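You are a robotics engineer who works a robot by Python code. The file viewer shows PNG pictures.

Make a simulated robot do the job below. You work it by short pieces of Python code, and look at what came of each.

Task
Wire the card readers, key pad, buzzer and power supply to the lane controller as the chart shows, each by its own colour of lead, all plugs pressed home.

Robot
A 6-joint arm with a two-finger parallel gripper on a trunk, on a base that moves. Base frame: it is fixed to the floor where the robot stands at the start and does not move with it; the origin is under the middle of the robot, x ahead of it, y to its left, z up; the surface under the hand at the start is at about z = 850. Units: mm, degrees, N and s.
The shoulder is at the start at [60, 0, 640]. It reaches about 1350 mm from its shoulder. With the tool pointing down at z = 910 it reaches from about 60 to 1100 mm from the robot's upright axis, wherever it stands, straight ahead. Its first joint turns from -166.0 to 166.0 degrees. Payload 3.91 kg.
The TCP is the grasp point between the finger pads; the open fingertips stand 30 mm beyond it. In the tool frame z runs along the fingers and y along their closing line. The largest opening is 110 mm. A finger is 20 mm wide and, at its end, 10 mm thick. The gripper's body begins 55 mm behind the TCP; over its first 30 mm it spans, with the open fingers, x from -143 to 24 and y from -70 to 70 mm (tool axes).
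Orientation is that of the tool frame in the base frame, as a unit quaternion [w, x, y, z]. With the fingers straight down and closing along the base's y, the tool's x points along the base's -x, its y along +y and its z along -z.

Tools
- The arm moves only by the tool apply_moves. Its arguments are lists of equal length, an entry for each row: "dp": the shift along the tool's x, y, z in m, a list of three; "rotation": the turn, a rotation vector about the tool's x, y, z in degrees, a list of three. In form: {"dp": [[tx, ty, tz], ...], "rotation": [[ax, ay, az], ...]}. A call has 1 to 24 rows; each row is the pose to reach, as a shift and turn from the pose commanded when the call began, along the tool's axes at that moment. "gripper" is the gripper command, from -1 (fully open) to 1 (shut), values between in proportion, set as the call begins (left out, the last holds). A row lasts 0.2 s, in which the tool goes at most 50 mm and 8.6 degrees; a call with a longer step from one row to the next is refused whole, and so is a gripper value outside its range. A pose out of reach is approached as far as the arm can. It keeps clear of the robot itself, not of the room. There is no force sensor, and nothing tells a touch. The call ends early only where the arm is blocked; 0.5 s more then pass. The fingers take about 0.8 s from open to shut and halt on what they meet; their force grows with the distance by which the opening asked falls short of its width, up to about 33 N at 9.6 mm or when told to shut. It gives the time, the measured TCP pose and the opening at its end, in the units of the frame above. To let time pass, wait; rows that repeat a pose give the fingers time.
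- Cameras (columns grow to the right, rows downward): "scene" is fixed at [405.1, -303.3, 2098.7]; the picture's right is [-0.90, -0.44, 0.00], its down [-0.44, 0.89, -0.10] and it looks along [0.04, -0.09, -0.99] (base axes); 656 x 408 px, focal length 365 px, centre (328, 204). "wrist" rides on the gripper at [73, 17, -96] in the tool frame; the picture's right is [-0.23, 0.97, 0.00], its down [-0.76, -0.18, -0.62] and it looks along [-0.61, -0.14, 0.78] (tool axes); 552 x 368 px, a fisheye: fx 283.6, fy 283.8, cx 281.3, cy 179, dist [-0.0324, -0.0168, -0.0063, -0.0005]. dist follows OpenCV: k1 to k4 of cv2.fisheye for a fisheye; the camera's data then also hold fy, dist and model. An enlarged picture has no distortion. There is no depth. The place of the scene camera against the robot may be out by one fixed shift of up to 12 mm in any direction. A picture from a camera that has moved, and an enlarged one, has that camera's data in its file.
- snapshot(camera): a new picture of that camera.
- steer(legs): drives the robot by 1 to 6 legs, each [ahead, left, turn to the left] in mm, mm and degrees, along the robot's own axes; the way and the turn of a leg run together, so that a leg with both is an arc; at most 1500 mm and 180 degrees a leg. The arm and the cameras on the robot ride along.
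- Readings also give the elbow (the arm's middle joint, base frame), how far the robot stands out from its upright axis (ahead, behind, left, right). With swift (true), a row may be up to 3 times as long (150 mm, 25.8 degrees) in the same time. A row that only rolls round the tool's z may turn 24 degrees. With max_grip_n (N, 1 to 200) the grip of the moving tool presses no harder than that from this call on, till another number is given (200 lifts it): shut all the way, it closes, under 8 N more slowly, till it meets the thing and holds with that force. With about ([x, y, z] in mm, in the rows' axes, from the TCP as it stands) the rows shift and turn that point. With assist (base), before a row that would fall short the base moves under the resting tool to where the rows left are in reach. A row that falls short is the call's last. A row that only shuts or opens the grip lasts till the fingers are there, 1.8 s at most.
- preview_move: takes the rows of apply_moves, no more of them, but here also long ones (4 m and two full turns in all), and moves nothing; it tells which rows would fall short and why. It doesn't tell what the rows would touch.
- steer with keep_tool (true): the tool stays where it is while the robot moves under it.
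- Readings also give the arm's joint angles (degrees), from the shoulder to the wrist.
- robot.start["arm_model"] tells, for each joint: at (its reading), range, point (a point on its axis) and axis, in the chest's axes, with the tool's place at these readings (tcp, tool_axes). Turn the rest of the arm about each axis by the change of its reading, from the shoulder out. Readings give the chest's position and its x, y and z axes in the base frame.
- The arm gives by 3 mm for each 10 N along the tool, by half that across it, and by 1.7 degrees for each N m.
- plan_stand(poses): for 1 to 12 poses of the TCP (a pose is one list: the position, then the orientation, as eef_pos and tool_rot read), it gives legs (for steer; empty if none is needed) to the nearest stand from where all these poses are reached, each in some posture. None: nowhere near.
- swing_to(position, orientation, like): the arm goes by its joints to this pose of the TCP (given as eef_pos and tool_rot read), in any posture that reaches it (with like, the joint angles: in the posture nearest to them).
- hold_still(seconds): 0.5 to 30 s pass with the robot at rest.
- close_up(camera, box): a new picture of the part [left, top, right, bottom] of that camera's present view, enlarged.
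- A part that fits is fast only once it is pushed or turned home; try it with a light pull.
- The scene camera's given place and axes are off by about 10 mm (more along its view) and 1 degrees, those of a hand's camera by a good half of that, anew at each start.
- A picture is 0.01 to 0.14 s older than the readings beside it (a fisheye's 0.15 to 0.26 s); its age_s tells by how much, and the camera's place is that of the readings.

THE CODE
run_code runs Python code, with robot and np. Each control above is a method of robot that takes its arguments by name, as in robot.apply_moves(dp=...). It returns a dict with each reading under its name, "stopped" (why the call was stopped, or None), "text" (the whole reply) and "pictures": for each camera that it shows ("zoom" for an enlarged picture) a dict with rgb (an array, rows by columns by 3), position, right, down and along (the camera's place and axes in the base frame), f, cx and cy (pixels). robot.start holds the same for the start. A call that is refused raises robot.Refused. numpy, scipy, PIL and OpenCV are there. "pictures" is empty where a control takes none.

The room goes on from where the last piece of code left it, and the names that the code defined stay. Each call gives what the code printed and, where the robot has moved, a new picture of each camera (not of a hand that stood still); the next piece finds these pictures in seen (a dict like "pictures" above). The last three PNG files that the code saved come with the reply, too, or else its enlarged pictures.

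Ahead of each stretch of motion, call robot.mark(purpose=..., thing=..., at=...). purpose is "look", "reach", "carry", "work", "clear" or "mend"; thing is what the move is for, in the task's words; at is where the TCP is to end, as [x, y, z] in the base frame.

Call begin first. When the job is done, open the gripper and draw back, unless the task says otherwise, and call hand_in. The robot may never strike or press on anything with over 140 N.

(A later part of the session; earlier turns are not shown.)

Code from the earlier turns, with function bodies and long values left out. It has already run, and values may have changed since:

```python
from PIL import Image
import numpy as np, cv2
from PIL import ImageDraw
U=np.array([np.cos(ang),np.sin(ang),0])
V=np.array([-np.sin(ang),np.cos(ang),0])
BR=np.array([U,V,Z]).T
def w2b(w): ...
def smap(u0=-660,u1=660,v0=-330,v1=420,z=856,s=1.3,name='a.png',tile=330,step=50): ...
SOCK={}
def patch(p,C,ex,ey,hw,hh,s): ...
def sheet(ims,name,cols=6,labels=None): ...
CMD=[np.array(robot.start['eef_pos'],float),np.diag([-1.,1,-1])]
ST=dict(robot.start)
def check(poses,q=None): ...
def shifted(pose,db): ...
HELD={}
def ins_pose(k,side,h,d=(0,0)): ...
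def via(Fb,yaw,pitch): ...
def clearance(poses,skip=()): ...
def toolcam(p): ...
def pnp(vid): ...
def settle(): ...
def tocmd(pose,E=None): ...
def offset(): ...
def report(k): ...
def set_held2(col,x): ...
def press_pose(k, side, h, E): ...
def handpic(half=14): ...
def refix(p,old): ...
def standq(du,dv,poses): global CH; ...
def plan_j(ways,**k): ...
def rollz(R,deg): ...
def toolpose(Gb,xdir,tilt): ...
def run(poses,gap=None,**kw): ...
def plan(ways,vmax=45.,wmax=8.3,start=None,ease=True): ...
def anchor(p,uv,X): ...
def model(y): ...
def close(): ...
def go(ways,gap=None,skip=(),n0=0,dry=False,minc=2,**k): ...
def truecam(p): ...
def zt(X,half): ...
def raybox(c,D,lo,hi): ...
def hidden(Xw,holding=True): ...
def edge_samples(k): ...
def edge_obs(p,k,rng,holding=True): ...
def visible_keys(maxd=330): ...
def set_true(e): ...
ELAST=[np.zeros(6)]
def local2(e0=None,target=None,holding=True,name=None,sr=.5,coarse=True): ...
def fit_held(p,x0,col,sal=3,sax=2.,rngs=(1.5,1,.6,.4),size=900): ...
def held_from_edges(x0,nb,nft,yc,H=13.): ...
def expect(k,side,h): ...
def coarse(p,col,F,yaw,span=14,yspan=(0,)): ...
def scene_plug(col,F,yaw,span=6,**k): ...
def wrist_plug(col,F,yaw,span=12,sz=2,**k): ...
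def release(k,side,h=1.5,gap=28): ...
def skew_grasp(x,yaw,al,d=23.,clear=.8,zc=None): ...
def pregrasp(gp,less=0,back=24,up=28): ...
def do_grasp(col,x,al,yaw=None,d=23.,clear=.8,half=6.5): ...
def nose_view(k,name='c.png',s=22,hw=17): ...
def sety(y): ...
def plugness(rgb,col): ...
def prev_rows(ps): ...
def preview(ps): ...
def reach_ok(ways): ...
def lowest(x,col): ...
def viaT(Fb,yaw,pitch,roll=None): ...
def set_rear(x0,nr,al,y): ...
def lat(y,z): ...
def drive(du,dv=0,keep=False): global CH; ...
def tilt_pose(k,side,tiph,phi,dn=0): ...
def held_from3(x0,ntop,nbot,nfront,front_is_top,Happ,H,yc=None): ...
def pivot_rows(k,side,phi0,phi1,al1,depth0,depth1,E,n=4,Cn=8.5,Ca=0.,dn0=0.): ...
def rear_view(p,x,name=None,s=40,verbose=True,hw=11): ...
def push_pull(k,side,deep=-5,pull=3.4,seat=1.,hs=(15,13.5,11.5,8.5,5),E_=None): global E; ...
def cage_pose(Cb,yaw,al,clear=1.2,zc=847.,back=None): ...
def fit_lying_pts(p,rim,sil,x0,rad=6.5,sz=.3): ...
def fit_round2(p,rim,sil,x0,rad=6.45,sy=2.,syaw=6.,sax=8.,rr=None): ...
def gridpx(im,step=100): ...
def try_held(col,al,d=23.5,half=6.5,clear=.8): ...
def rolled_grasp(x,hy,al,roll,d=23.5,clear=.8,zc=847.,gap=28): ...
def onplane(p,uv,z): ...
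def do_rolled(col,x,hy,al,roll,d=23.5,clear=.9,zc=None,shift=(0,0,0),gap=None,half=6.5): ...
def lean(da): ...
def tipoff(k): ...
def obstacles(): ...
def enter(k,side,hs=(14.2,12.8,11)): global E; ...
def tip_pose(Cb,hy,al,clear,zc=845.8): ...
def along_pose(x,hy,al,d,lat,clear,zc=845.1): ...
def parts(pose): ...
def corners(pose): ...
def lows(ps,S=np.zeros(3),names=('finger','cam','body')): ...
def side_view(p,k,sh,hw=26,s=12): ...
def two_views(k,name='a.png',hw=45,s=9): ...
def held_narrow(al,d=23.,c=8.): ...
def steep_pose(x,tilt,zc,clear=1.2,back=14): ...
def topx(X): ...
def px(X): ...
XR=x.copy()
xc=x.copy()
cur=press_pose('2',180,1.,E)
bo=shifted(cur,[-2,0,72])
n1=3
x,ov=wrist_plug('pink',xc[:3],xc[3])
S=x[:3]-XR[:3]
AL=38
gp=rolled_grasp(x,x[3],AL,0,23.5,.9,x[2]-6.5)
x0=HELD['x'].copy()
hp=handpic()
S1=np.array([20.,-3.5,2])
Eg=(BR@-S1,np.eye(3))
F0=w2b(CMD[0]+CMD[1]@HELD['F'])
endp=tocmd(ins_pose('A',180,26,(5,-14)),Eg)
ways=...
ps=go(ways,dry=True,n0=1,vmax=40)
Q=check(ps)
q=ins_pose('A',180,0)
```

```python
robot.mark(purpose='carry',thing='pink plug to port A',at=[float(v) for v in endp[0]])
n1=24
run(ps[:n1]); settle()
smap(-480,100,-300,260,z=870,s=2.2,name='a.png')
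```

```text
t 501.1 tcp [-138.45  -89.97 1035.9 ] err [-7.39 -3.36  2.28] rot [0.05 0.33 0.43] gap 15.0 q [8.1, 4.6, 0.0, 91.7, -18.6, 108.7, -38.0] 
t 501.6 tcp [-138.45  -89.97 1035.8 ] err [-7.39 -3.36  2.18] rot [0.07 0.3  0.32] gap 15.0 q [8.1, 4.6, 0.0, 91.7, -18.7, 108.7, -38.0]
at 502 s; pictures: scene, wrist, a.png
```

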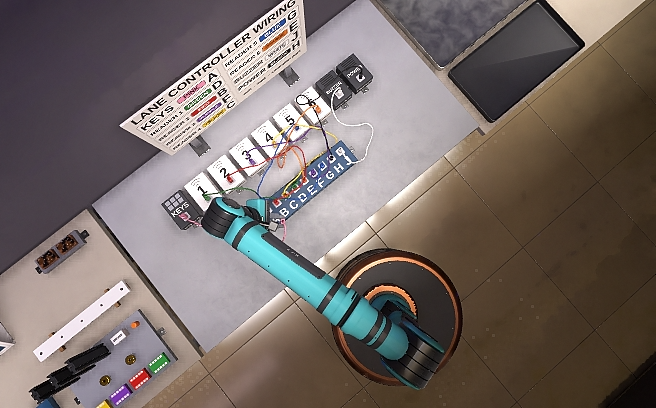

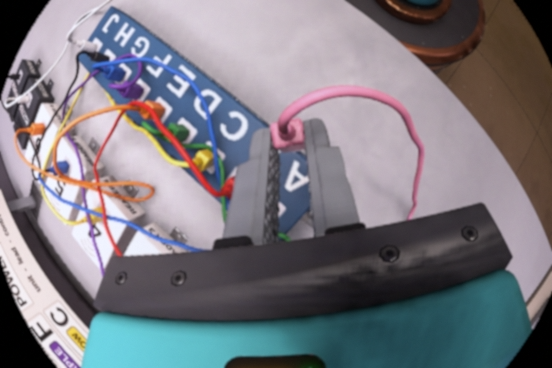

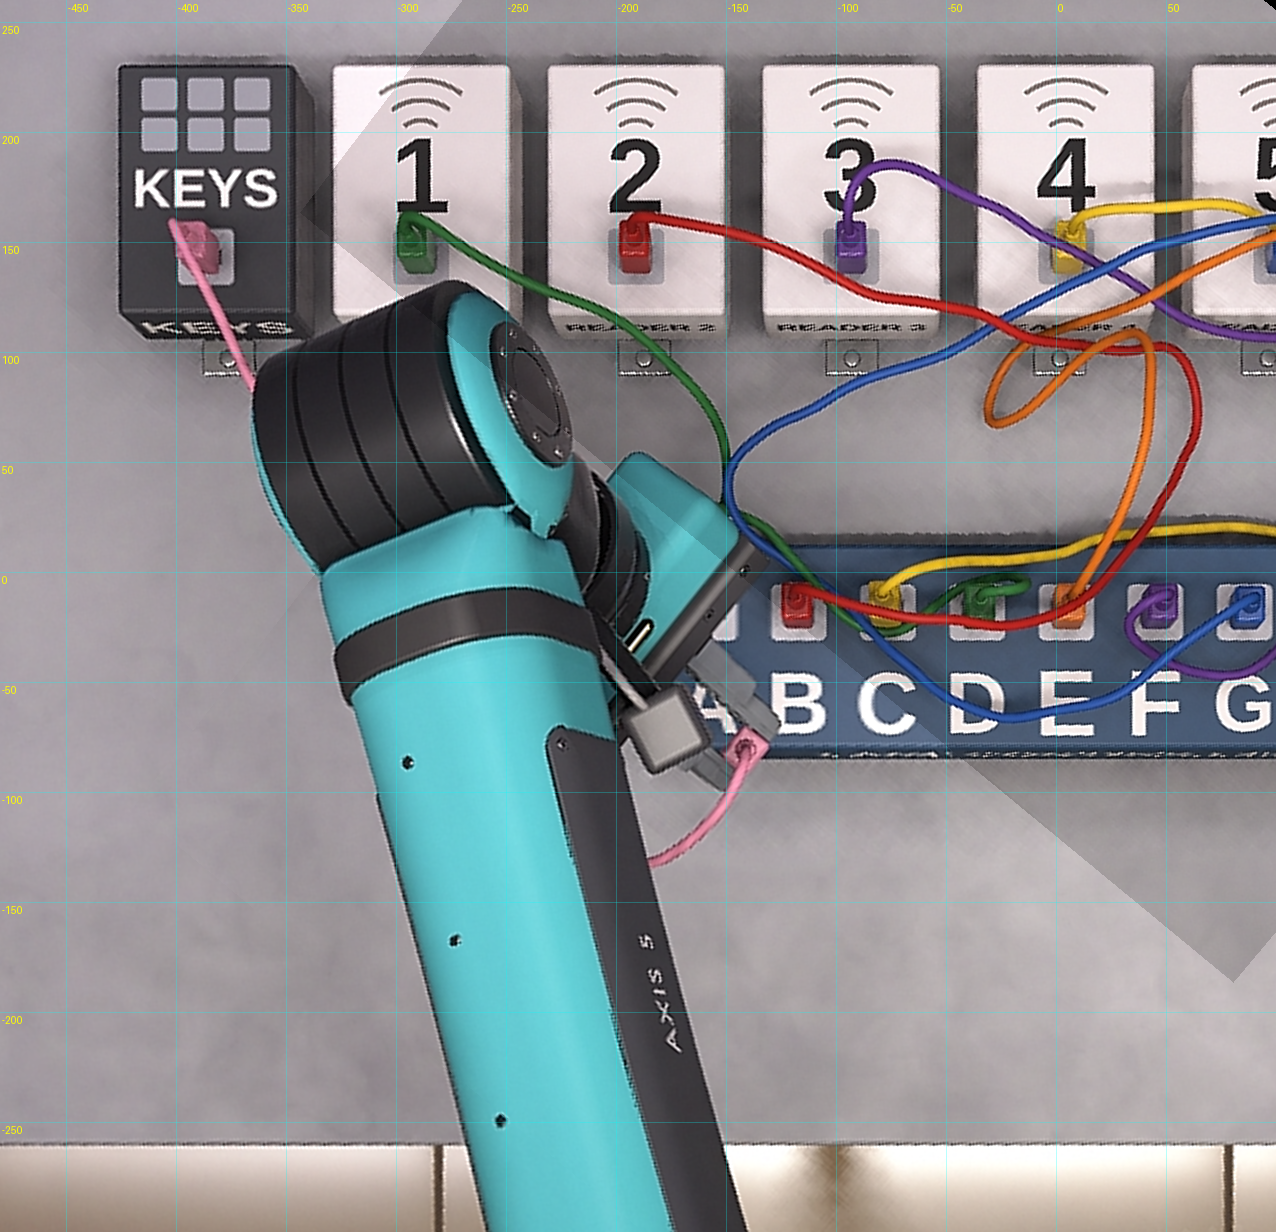

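```python
assert preview(ps[n1:]); run(ps[n1:]); settle()
e=local2(np.r_[Eg[0],0,0,0],target='A',name='a.png'); report('A')
x0=HELD['x'].copy(); hp=handpic(); rear_view(hp,x0,'b.png')
```

```text
t 503.2 tcp [-162.44  -42.86  958.7 ] err [-9.59 -4.1   2.46] rot [-0.17  0.32  0.2 ] gap 15.0 q [1.8, 6.0, 0.0, 99.7, -35.6, 90.6, -63.5] 
t 503.7 tcp [-162.52  -42.67  958.5 ] err [-9.67 -3.92  2.26] rot [-0.14  0.43  0.31] gap 15.0 q [1.8, 6.0, 0.0, 99.7, -35.5, 90.5, -63.5] 
true-cmd [-20.68   2.62  -0.97] rot [0.22 0.25 0.19] holes [] edges {'A': (6, 0.0), 'B': (11, 0.03), 'C': (7, 0.11), 'D': (12, 0.12), '2': (19, 0.17), '3': (21, 0.04), '4': (18, 0.1)} sd [0.07 0.06 0.16]
F-sock [  4.22 -14.79  27.01] tip-sock [  4.16 -14.74  13.51] tilt [-0.25  0.22] n -179.8
n edges at y -5.5 -3 : 6.34(5) 5.91(4) -8.21(3) -9.79(15)
n edges at y 3 5.2 : 9.49(6) 6.41(7) 5.64(4) 4.69(2) -6.51(14) -8.21(6)
y edges at n -5 -3 : -8.19(3) -7.94(10) -7.69(5) 6.59(2) 8.36(10) 8.71(5)
y edges at n 2 5 : -9.49(5) -8.86(5) -8.09(5) -7.79(5) -7.54(13) -6.86(4) 7.16(10) 7.41(3) 7.66(4) 8.04(12)
at 504 s; pictures: scene, wrist, a.png, b.png
```

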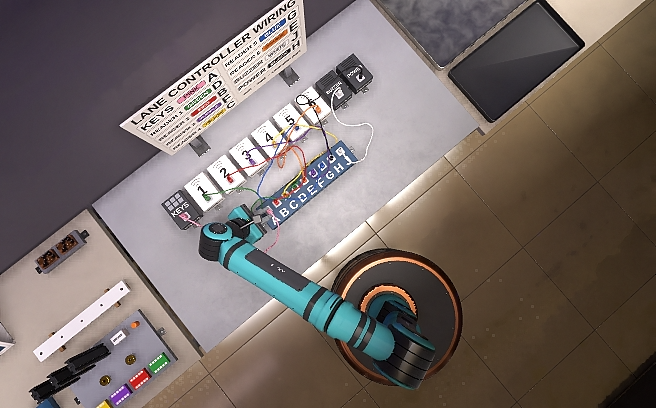

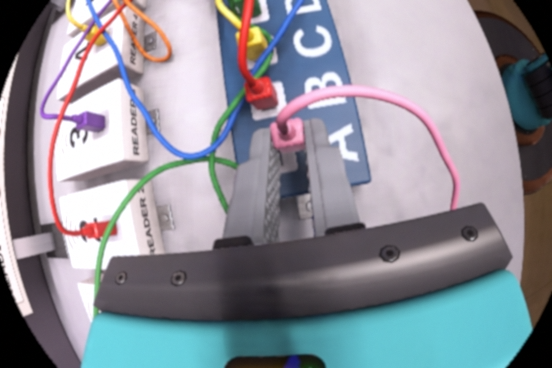

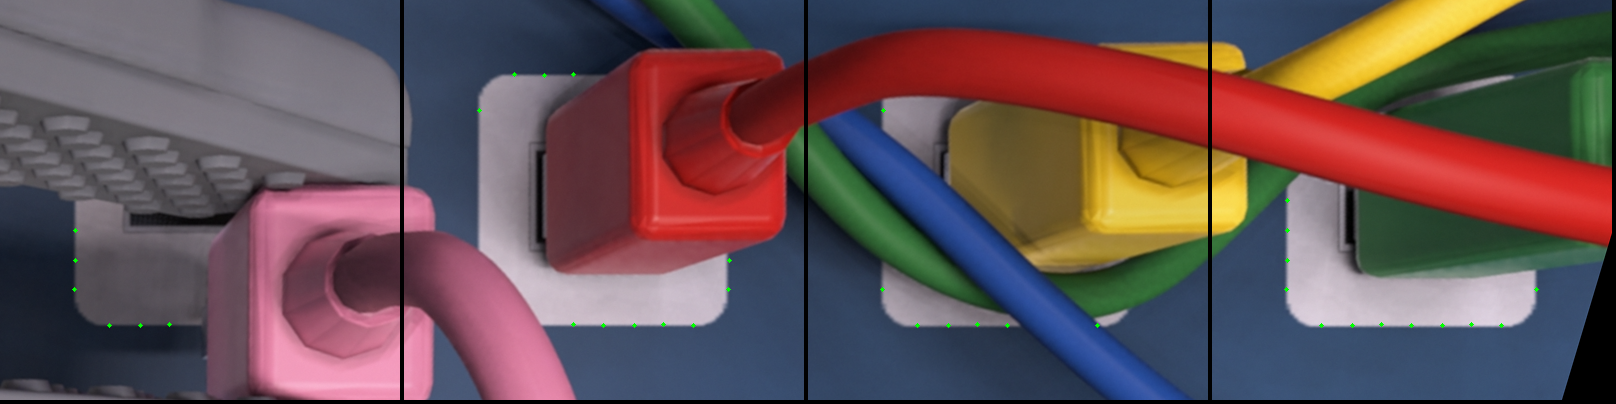

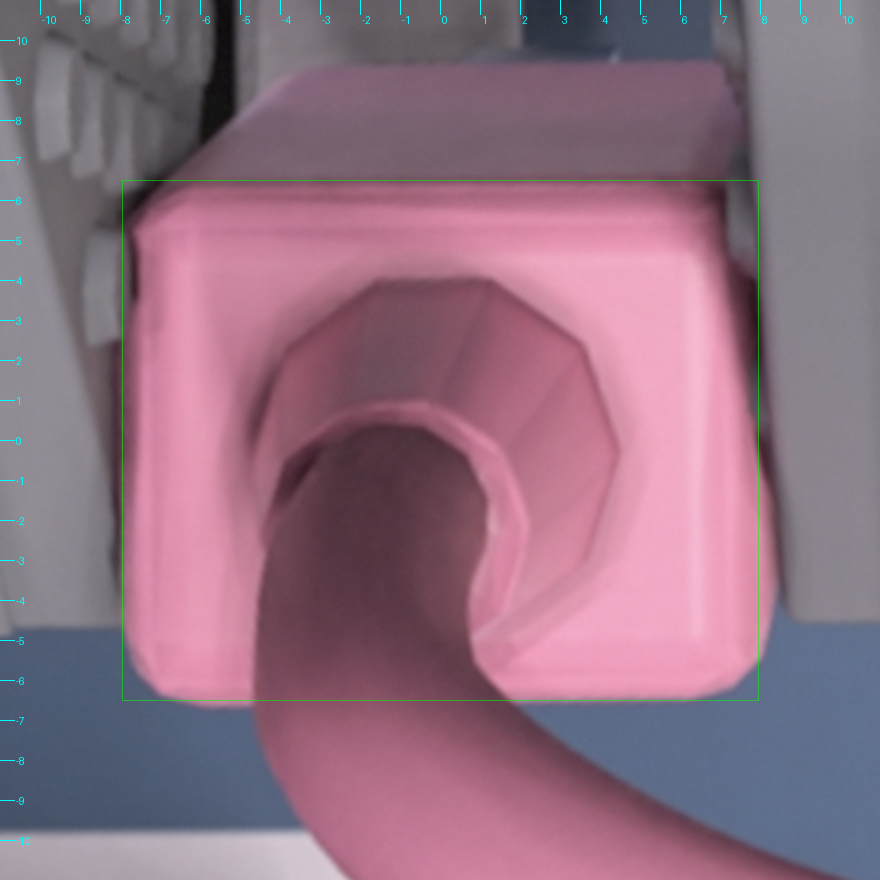

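```python
held_from_edges(x0,-6.58,9.45,.12); set_true(ELAST[0]); report('A')
E=offset()
robot.mark(purpose='work',thing='pink plug into port A',at=[float(v) for v in tocmd(ins_pose('A',180,0),E)[0]])
ps=plan([tocmd(ins_pose('A',180,16.5,(0,0.)),E)],vmax=8); assert preview(ps); run(ps); settle()
local2(target='A',name='a.png'); report('A'); nose_view('A'); x0=HELD['x'].copy(); hp=handpic(); rear_view(hp,x0,'b.png')
```

```text
rear n -0.08 front n 0.05 alpha 39.41 F [-9.26 -0.28 44.78]
F-sock [  4.17 -14.91  27.01] tip-sock [  4.04 -14.86  13.51] tilt [-0.54  0.22] n -179.8
t 504.9 tcp [-166.09  -27.07  946.7 ] err [-8.69 -3.45  1.17] rot [0.04 0.26 0.53] gap 15.0 q [1.8, 7.8, 0.0, 98.8, -36.2, 90.1, -63.0] 
t 505.4 tcp [-166.    -27.03  946.5 ] err [-8.6  -3.41  0.97] rot [0.04 0.26 0.53] gap 15.0 q [1.8, 7.8, 0.0, 98.8, -36.2, 90.1, -63.0] 
true-cmd [-20.05   3.74  -1.15] rot [0.47 0.12 0.33] holes [] edges {'A': (4, 0.02), 'B': (13, 0.03), 'C': (10, 0.01), 'D': (8, 0.16), '2': (19, 0.1), '3': (20, 0.04), '4': (15, 0.08)} sd [0.08 0.05 0.17]
F-sock [ 0.68  1.23 16.33] tip-sock [0.71 1.29 2.83] tilt [0.13 0.25] n -179.9
n edges at y -5.5 -3 : 9.04(3) 6.44(6) 6.01(4) -8.91(4)
n edges at y 3 5.2 : 9.99(19) 9.66(3) 6.49(7) 5.74(4) -6.44(15) -8.66(5)
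y edges at n -5 -3 : -8.34(3) -8.04(9) -7.79(5) 6.46(2) 7.29(2) 8.21(11) 8.61(4)
y edges at n 2 5 : -9.56(6) -8.96(5) -8.21(6) -7.94(3) -7.64(11) -6.99(4) 6.89(9) 7.06(9) 7.56(3) 7.94(11)
at 505 s; pictures: scene, wrist, a.png, c.png, b.png
```

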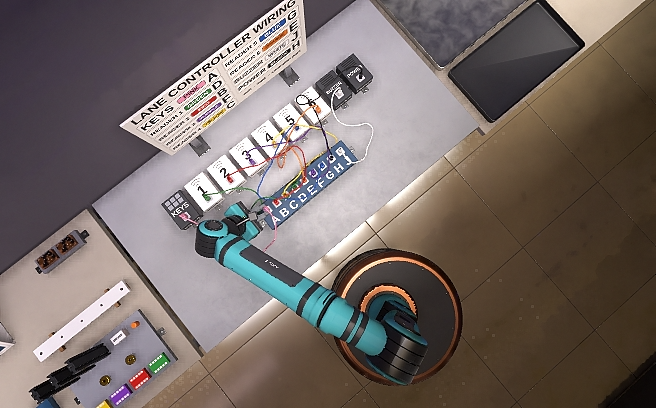

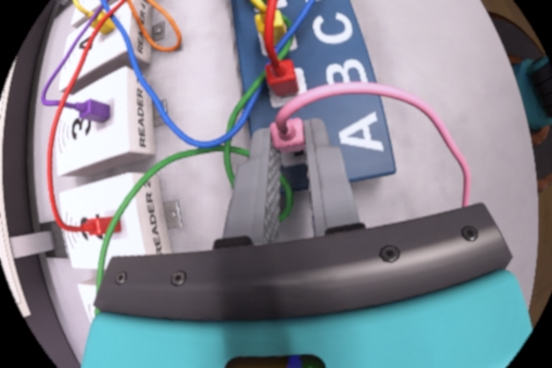

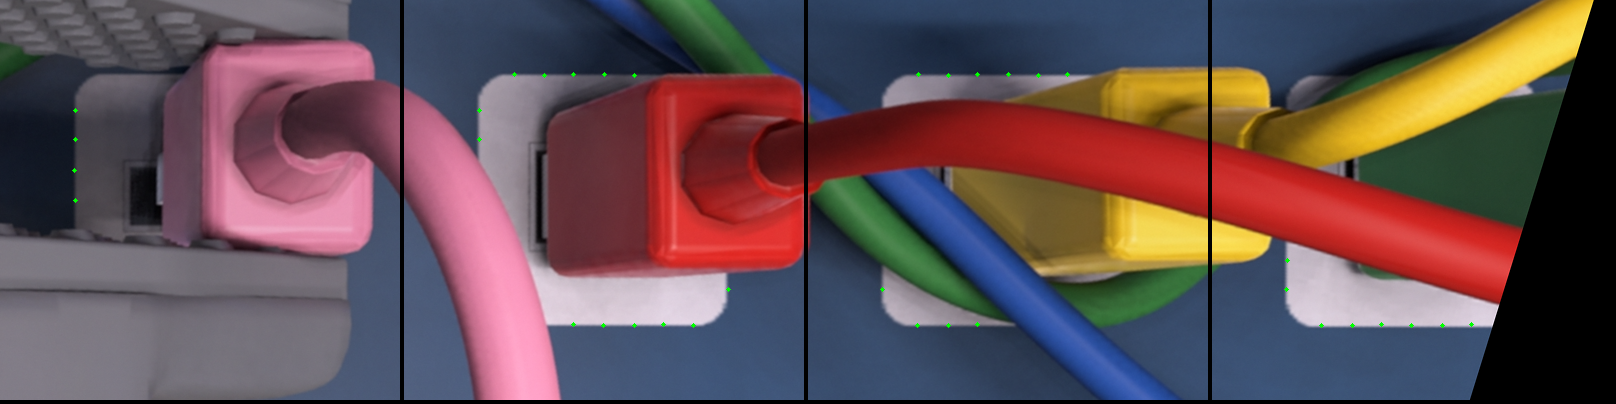

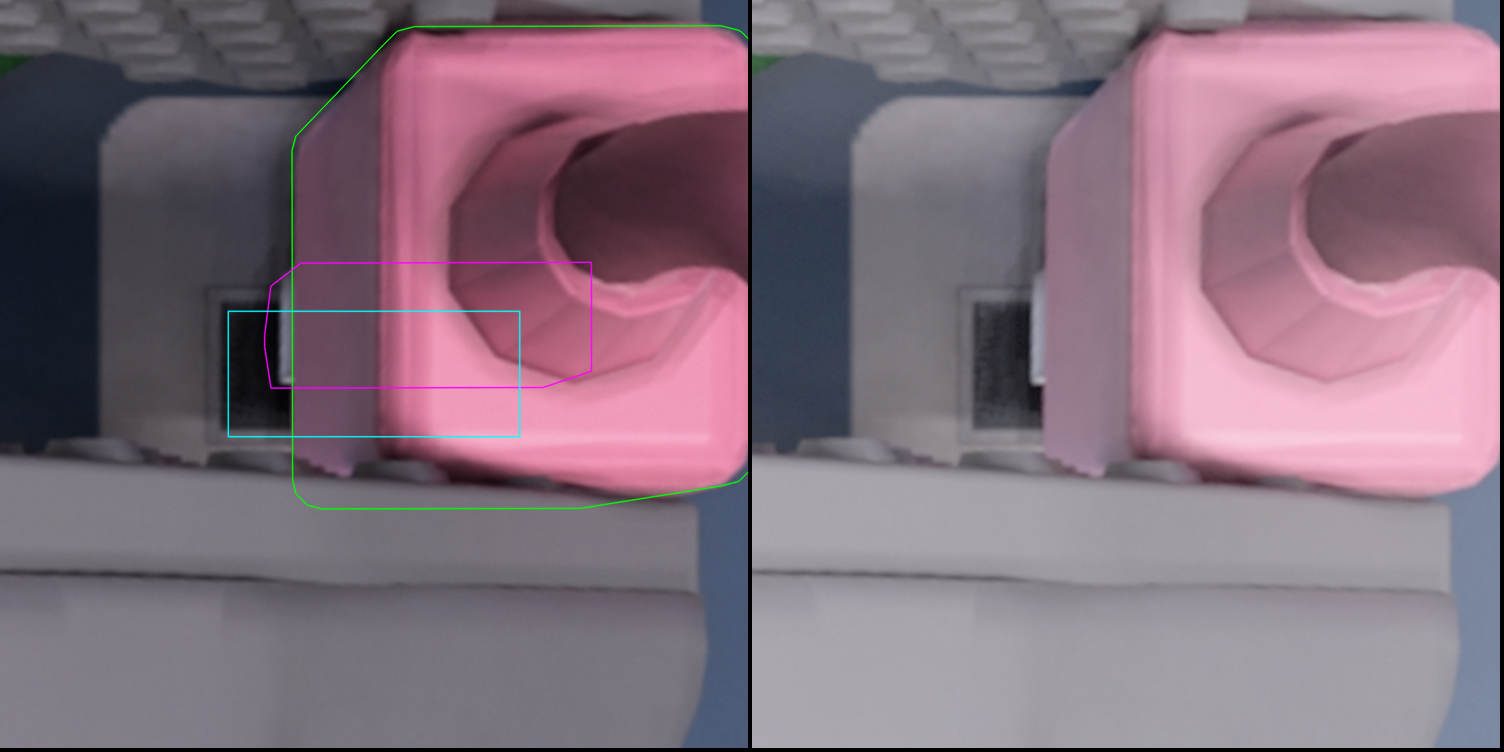

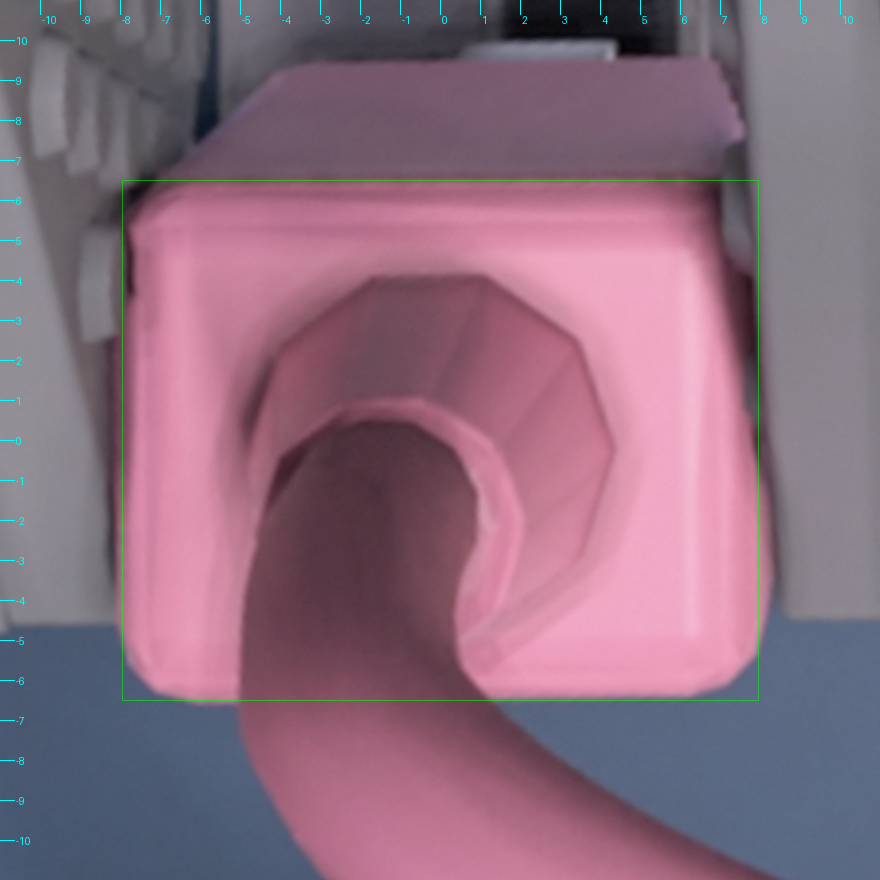

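```python
xx=HELD['x'].copy(); xx[:3]-=HELD['R'][:,2]*.35; xx[1]+=.1; set_held2('pink',xx); set_true(ELAST[0]); report('A')
dz=enter('A',180,hs=(15,13,10.5)); nose_view('A')
```

```text
F-sock [ 1.03  1.13 16.33] tip-sock [1.06 1.19 2.83] tilt [0.13 0.25] n -179.9
t 506.4 tcp [-168.59  -27.86  942.4 ] err [-10.25  -3.34   2.65] rot [0.08 0.27 0.69] gap 15.0 q [1.7, 7.9, 0.0, 99.2, -35.8, 89.8, -62.9] 
t 506.9 tcp [-168.59  -27.86  942.3 ] err [-10.25  -3.34   2.55] rot [0.01 0.44 0.77] gap 15.0 q [1.7, 7.9, 0.0, 99.2, -35.8, 89.8, -62.9] 
true-cmd [-20.94   3.9   -1.02] rot [0.4  0.27 0.5 ] holes [] edges {'A': (3, 0.01), 'B': (16, 0.02), 'C': (10, 0.05), 'D': (7, 0.13), '2': (19, 0.13), '3': (20, 0.06), '4': (15, 0.08)} sd [0.08 0.05 0.17]
F-sock [-0.94  0.15 10.62] tip-sock [-0.98  0.14 -2.88] tilt [-0.14 -0.07] n -179.8
held back by 1.58
at 507 s; pictures: scene, wrist, c.png
```

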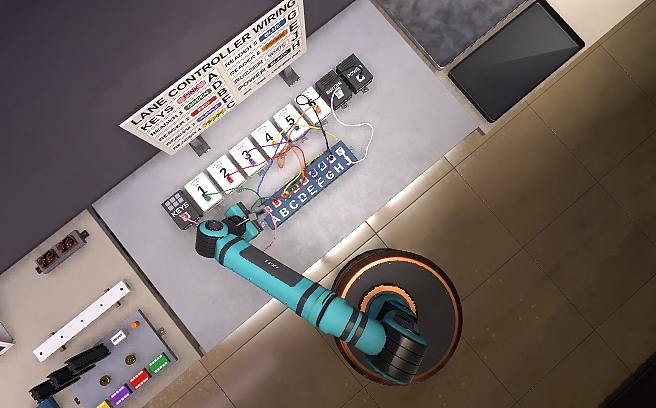

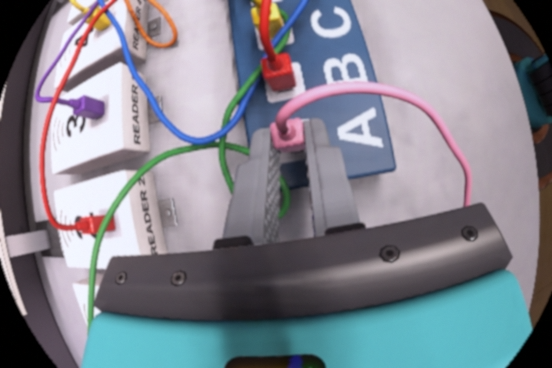

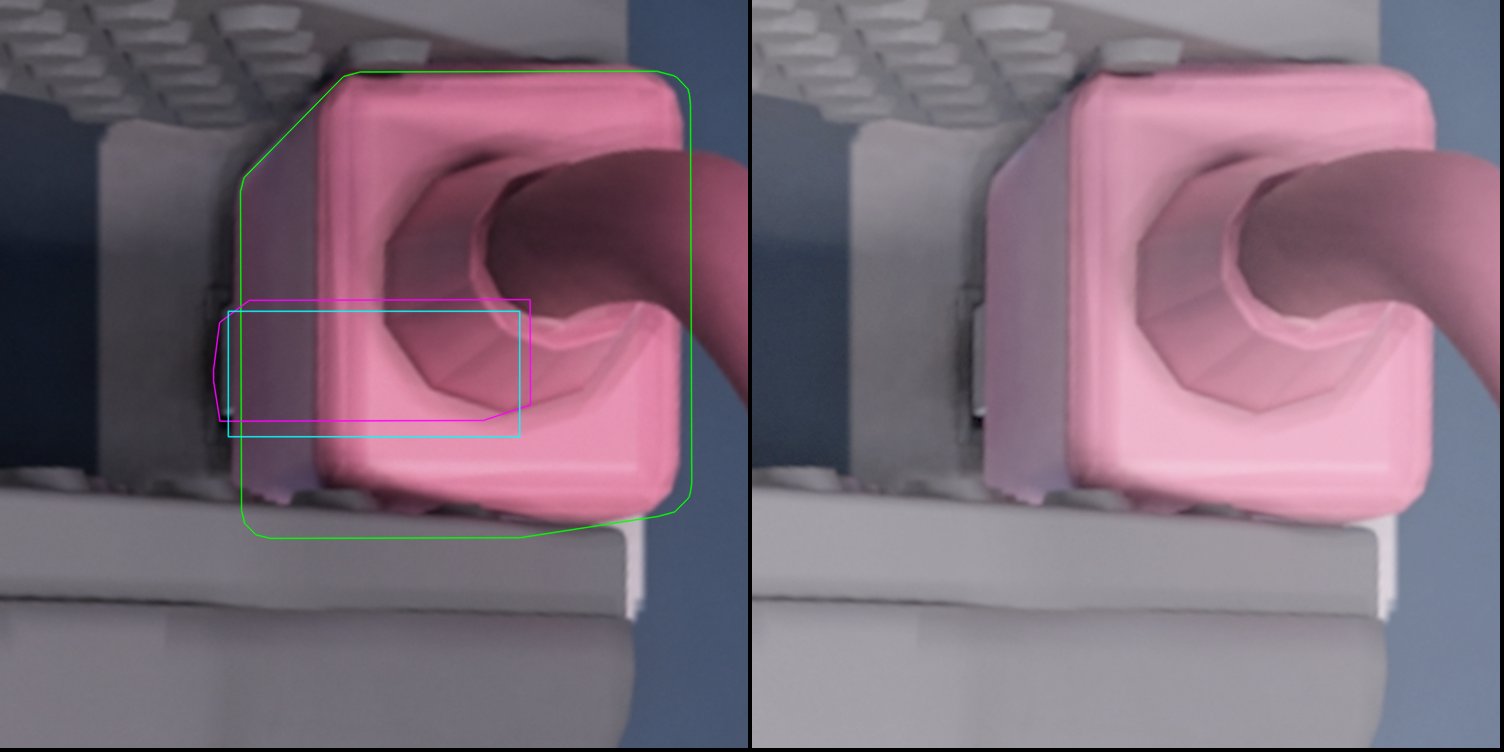

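```python
xx=HELD['x'].copy(); xx[:3]-=HELD['R'][:,2]*.25; set_held2('pink',xx); set_true(ELAST[0]); report('A')
dz=enter('A',180,hs=(10.6,9,7)); nose_view('A')
```

```text
F-sock [-0.69  0.15 10.62] tip-sock [-0.73  0.14 -2.88] tilt [-0.14 -0.07] n -179.8
t 507.9 tcp [-166.72  -25.93  939.6 ] err [-8.96 -1.27  3.53] rot [0.09 0.33 0.45] gap 15.0 q [1.7, 8.0, 0.0, 99.4, -35.9, 89.7, -62.3] 
t 508.4 tcp [-166.72  -25.93  939.6 ] err [-8.96 -1.27  3.53] rot [0.09 0.33 0.45] gap 15.0 q [1.7, 8.0, 0.0, 99.4, -35.9, 89.7, -62.3] 
true-cmd [-21.32   4.05   0.44] rot [0.45 0.21 0.27] holes [] edges {'A': (3, 0.01), 'B': (17, 0.04), 'C': (10, 0.03), '2': (19, 0.15), '3': (20, 0.07), '4': (15, 0.07)} sd [0.09 0.05 0.25]
F-sock [-0.36  0.14  8.46] tip-sock [-0.35  0.15 -5.04] tilt [0.05 0.05] n 179.8
held back by 0.98
at 508 s; pictures: scene, wrist, c.png
```

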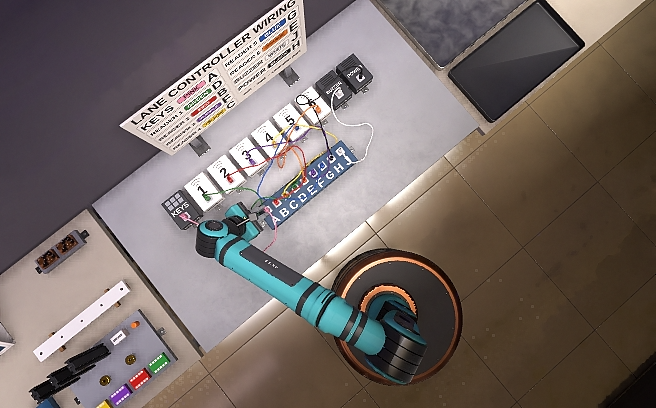

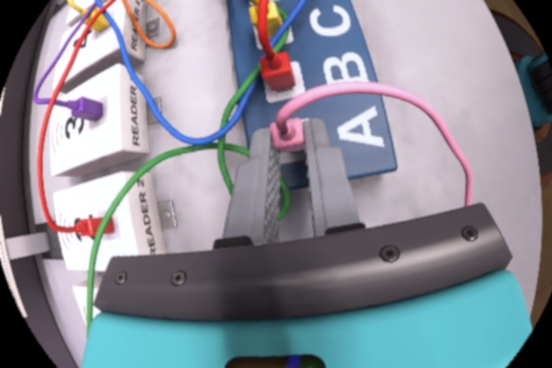

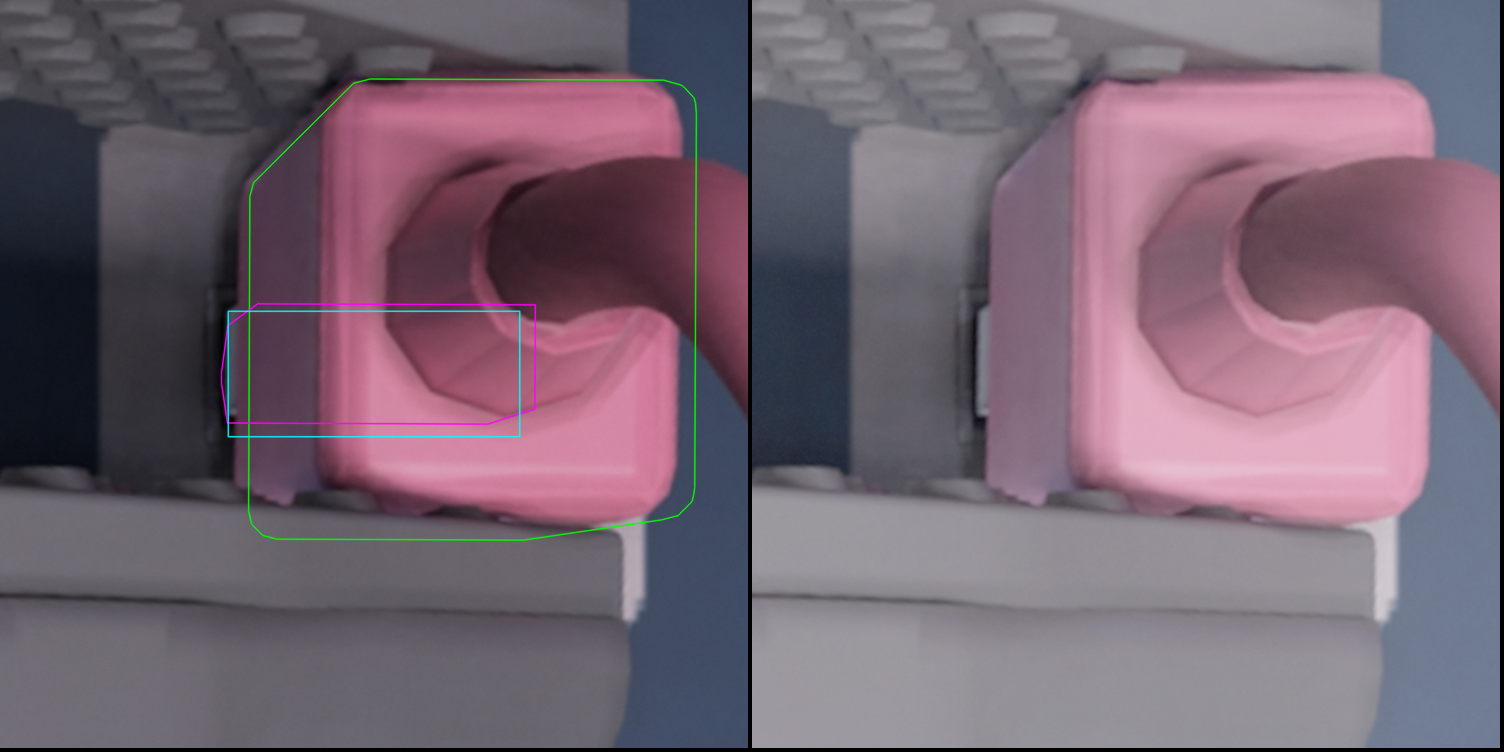

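```python
p=zt(SOCK['A']-U*6,7); im=patch(p,SOCK['A']-U*6,U,V,6,6,70); im=(255*np.clip(im/255.*1.5,0,1)**.6).astype(np.uint8)
d=Image.fromarray(im); dr=ImageDraw.Draw(d)
for a in range(-5,6):
    dr.line([((6+a)*70,0),((6+a)*70,12)],fill=(0,255,255)); dr.text(((6+a)*70+2,12),str(a-6),fill=(0,255,255))
    dr.line([(0,(6-a)*70),(12,(6-a)*70)],fill=(0,255,255)); dr.text((14,(6-a)*70-5),str(a),fill=(0,255,255))
d.save('a.png')
hp=handpic(); rear_view(hp,x0,'b.png'); print(w2b(p['position'])-w2b(SOCK['A']))
```

```text
n edges at y -5.5 -3 : 6.44(5) 6.04(4) -9.16(3)
n edges at y 3 5.2 : 10.71(2) 10.14(4) 9.91(14) 6.49(7) 5.96(3) 5.74(4) 4.76(2) -6.44(14) -8.74(5)
y edges at n -5 -3 : -8.34(2) -8.06(9) -7.81(5) 7.99(4) 8.19(8) 8.41(15) 8.69(3)
y edges at n 2 5 : -9.54(5) -8.96(4) -8.21(5) -7.96(2) -7.64(10) -6.96(4) 6.51(3) 7.06(9) 8.06(5)
[-26.94 -12.6  172.41]
at 508 s; pictures: a.png, b.png
```

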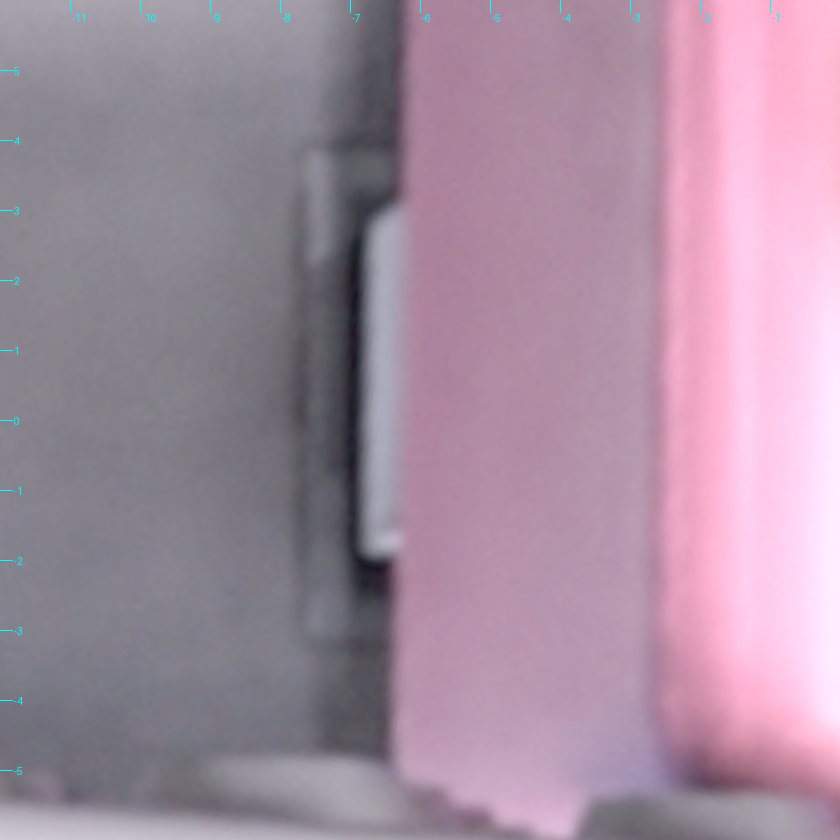

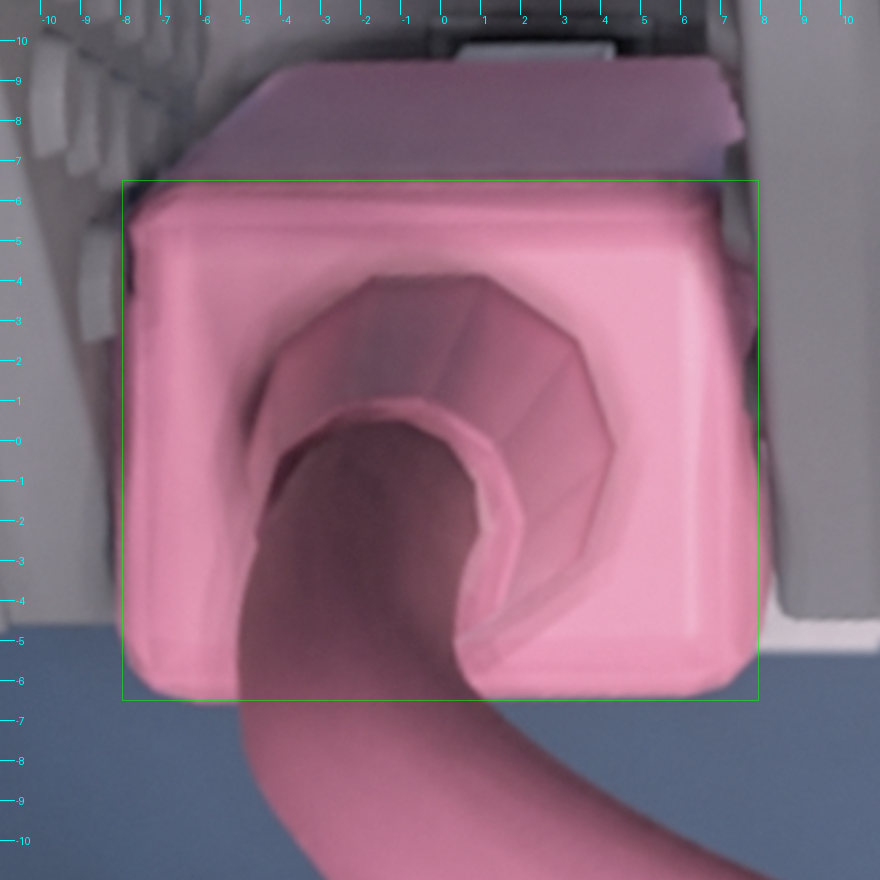

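```python
z0=((np.array(ST['eef_pos'])-CMD[0])@BR)[2]
run([tocmd(ins_pose('A',180,h,(du,0)),E) for du,h in ((.6,7.3),(1.0,7))]); settle(); local2(target='A'); report('A'); nose_view('A')
hp=handpic(); rear_view(hp,x0,'b.png')
```

```text
t 508.9 tcp [-166.53  -25.85  939.6 ] err [-9.78 -1.19  3.53] rot [0.12 0.57 0.46] gap 15.0 q [1.8, 8.0, 0.0, 99.3, -35.7, 89.7, -62.4] 
t 509.4 tcp [-166.31  -25.86  939.3 ] err [-9.55 -1.19  3.23] rot [0.06 0.48 0.44] gap 15.0 q [1.8, 8.0, 0.0, 99.4, -35.7, 89.6, -62.4] 
true-cmd [-21.9    4.03  -0.21] rot [0.52 0.39 0.27] holes [] edges {'A': (3, 0.0), 'B': (17, 0.03), 'C': (10, 0.02), 'D': (7, 0.12), '2': (19, 0.15), '3': (20, 0.07), '4': (15, 0.09)} sd [0.08 0.05 0.17]
F-sock [-0.01  0.15  7.79] tip-sock [-0.04  0.18 -5.71] tilt [-0.13  0.12] n 179.8
n edges at y -5.5 -3 : 6.44(5) 6.01(4) -9.21(3)
n edges at y 3 5.2 : 10.74(2) 10.24(6) 9.89(14) 9.51(2) 6.49(7) 5.96(3) 5.74(4) -6.44(14) -8.71(4) -9.91(2)
y edges at n -5 -3 : -8.34(2) -8.06(9) -7.81(5) 7.99(4) 8.19(9) 8.41(14) 8.66(2)
y edges at n 2 5 : -9.59(5) -8.96(4) -8.21(5) -7.96(2) -7.64(10) -6.96(4) 7.06(9) 8.06(5)
at 509 s; pictures: scene, wrist, c.png, b.png
```

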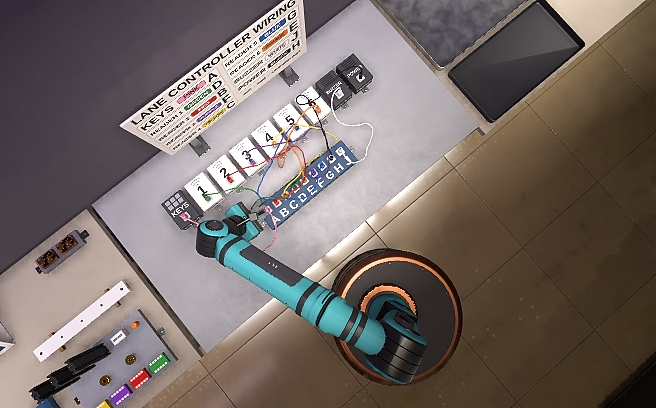

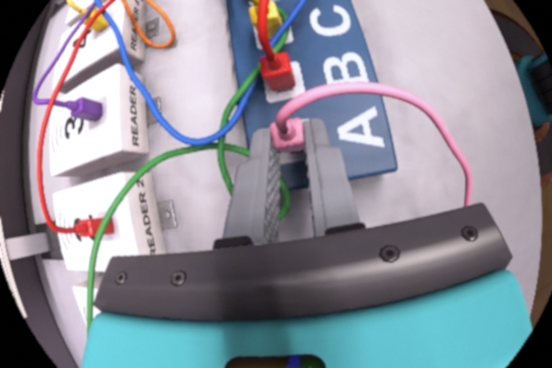

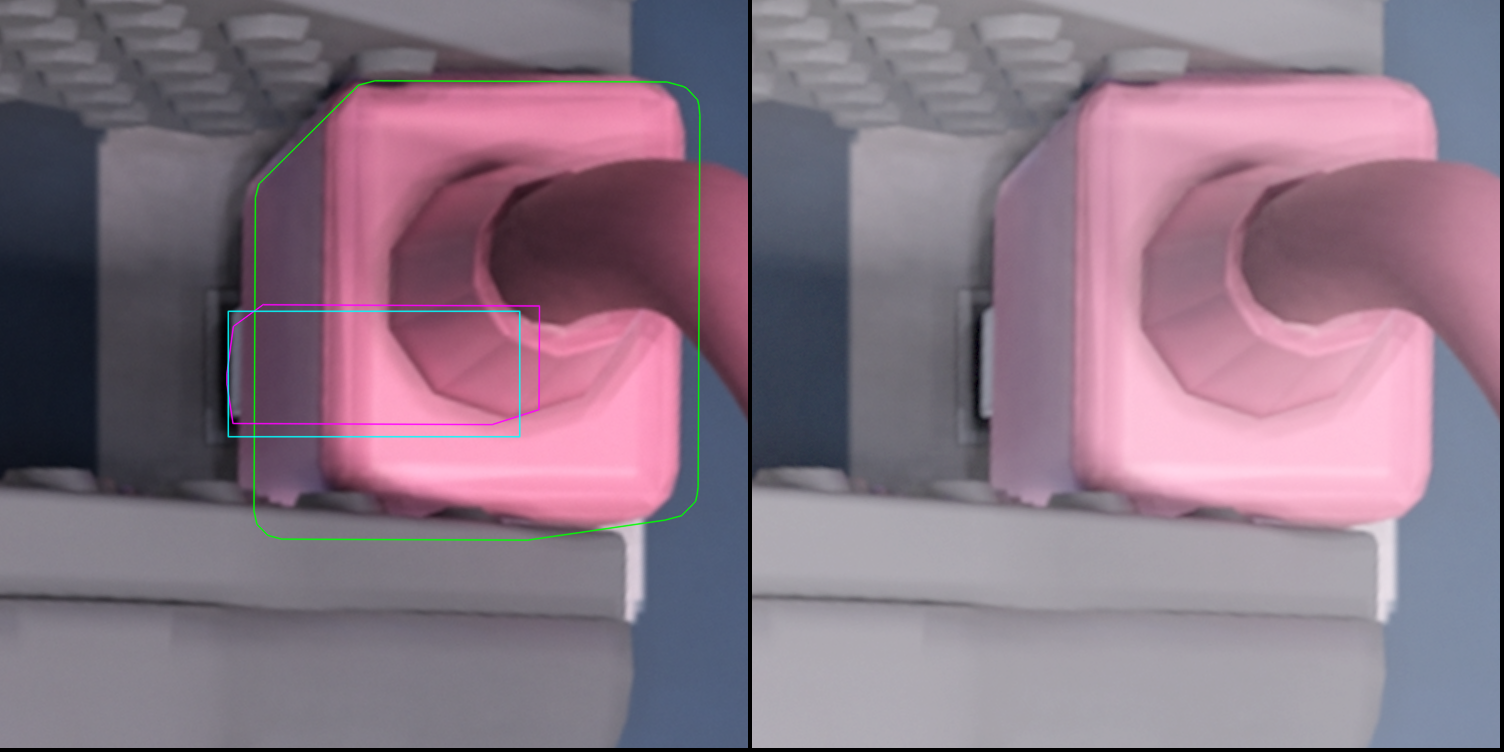

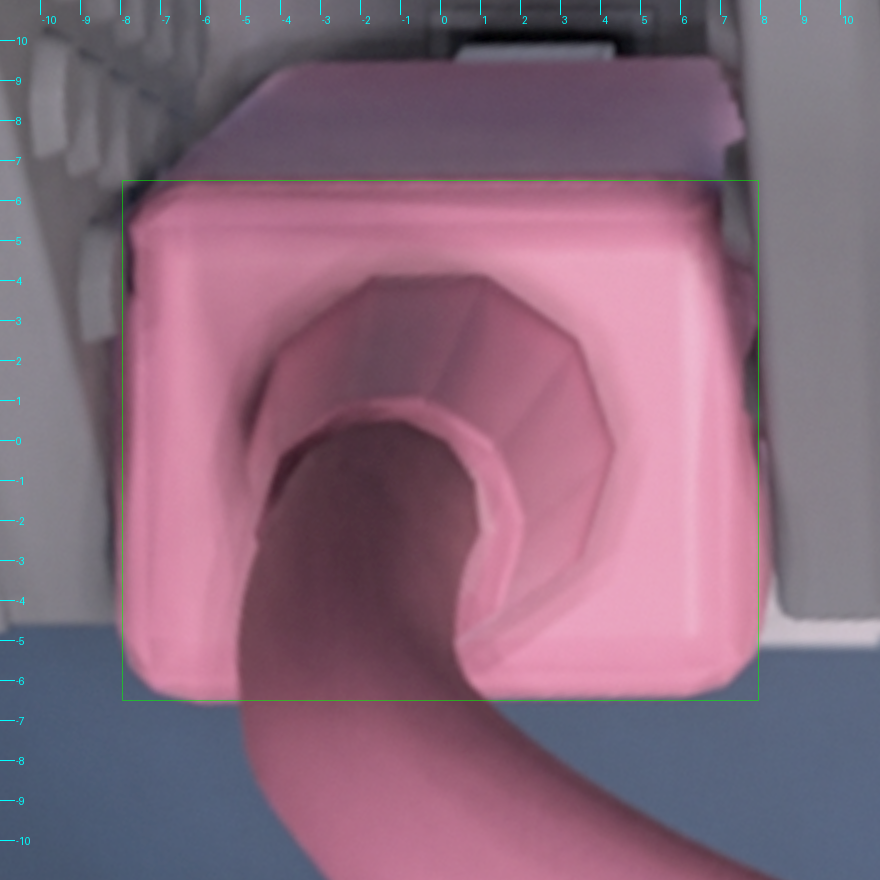

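```python
E2=offset(); b=E2[0]@BR; print(b); b[2]=(E[0]@BR)[2]; b[0]+=.2; E2=(BR@b,E2[1]); print(b)
h=push_pull('A',180,deep=-5.5,pull=3.7,hs=(5.5,3.5),E_=E2); nose_view('A'); hp=handpic(); rear_view(hp,x0,'b.png')
```

```text
[-22.05   4.25  -0.25]
[-21.85   4.25  -1.04]
t 511.3 tcp [-168.19  -26.8   931.8 ] err [-11.15  -1.99  -0.92] rot [0.19 0.37 0.55] gap 15.0 q [1.7, 8.1, 0.0, 100.1, -36.0, 89.0, -62.2] 
t 511.8 tcp [-168.01  -26.95  931.9 ] err [-10.98  -2.13  -0.82] rot [0.16 0.52 0.53] gap 15.0 q [1.8, 8.0, 0.0, 100.1, -35.9, 88.9, -62.2] 
true-cmd [-21.27   4.07  -3.53] rot [0.59 0.45 0.43] holes [] edges {'A': (4, 0.02), 'B': (20, 0.03), 'C': (11, 0.04), '2': (19, 0.08), '3': (20, 0.04), '4': (15, 0.06)} sd [0.07 0.05 0.22]
F-sock [0.41 0.09 1.17] tip-sock [  0.39   0.11 -12.33] tilt [-0.05  0.07] n -179.8
seat height 1.17, pull stretch 2.53 mm
n edges at y -5.5 -3 : 6.44(5) 6.04(4) -8.84(3)
n edges at y 3 5.2 : 10.04(7) 9.54(12) 6.49(6) 5.76(4) -6.44(15) -8.16(5)
y edges at n -5 -3 : -8.36(3) -8.06(9) -7.81(5) 7.99(4) 8.19(7) 8.41(12) 8.69(2)
y edges at n 2 5 : -9.56(4) -8.96(4) -8.21(5) -7.94(3) -7.66(10) -6.99(4) 6.51(3) 6.84(8) 7.06(10) 8.06(5)
at 512 s; pictures: scene, wrist, c.png, b.png
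```

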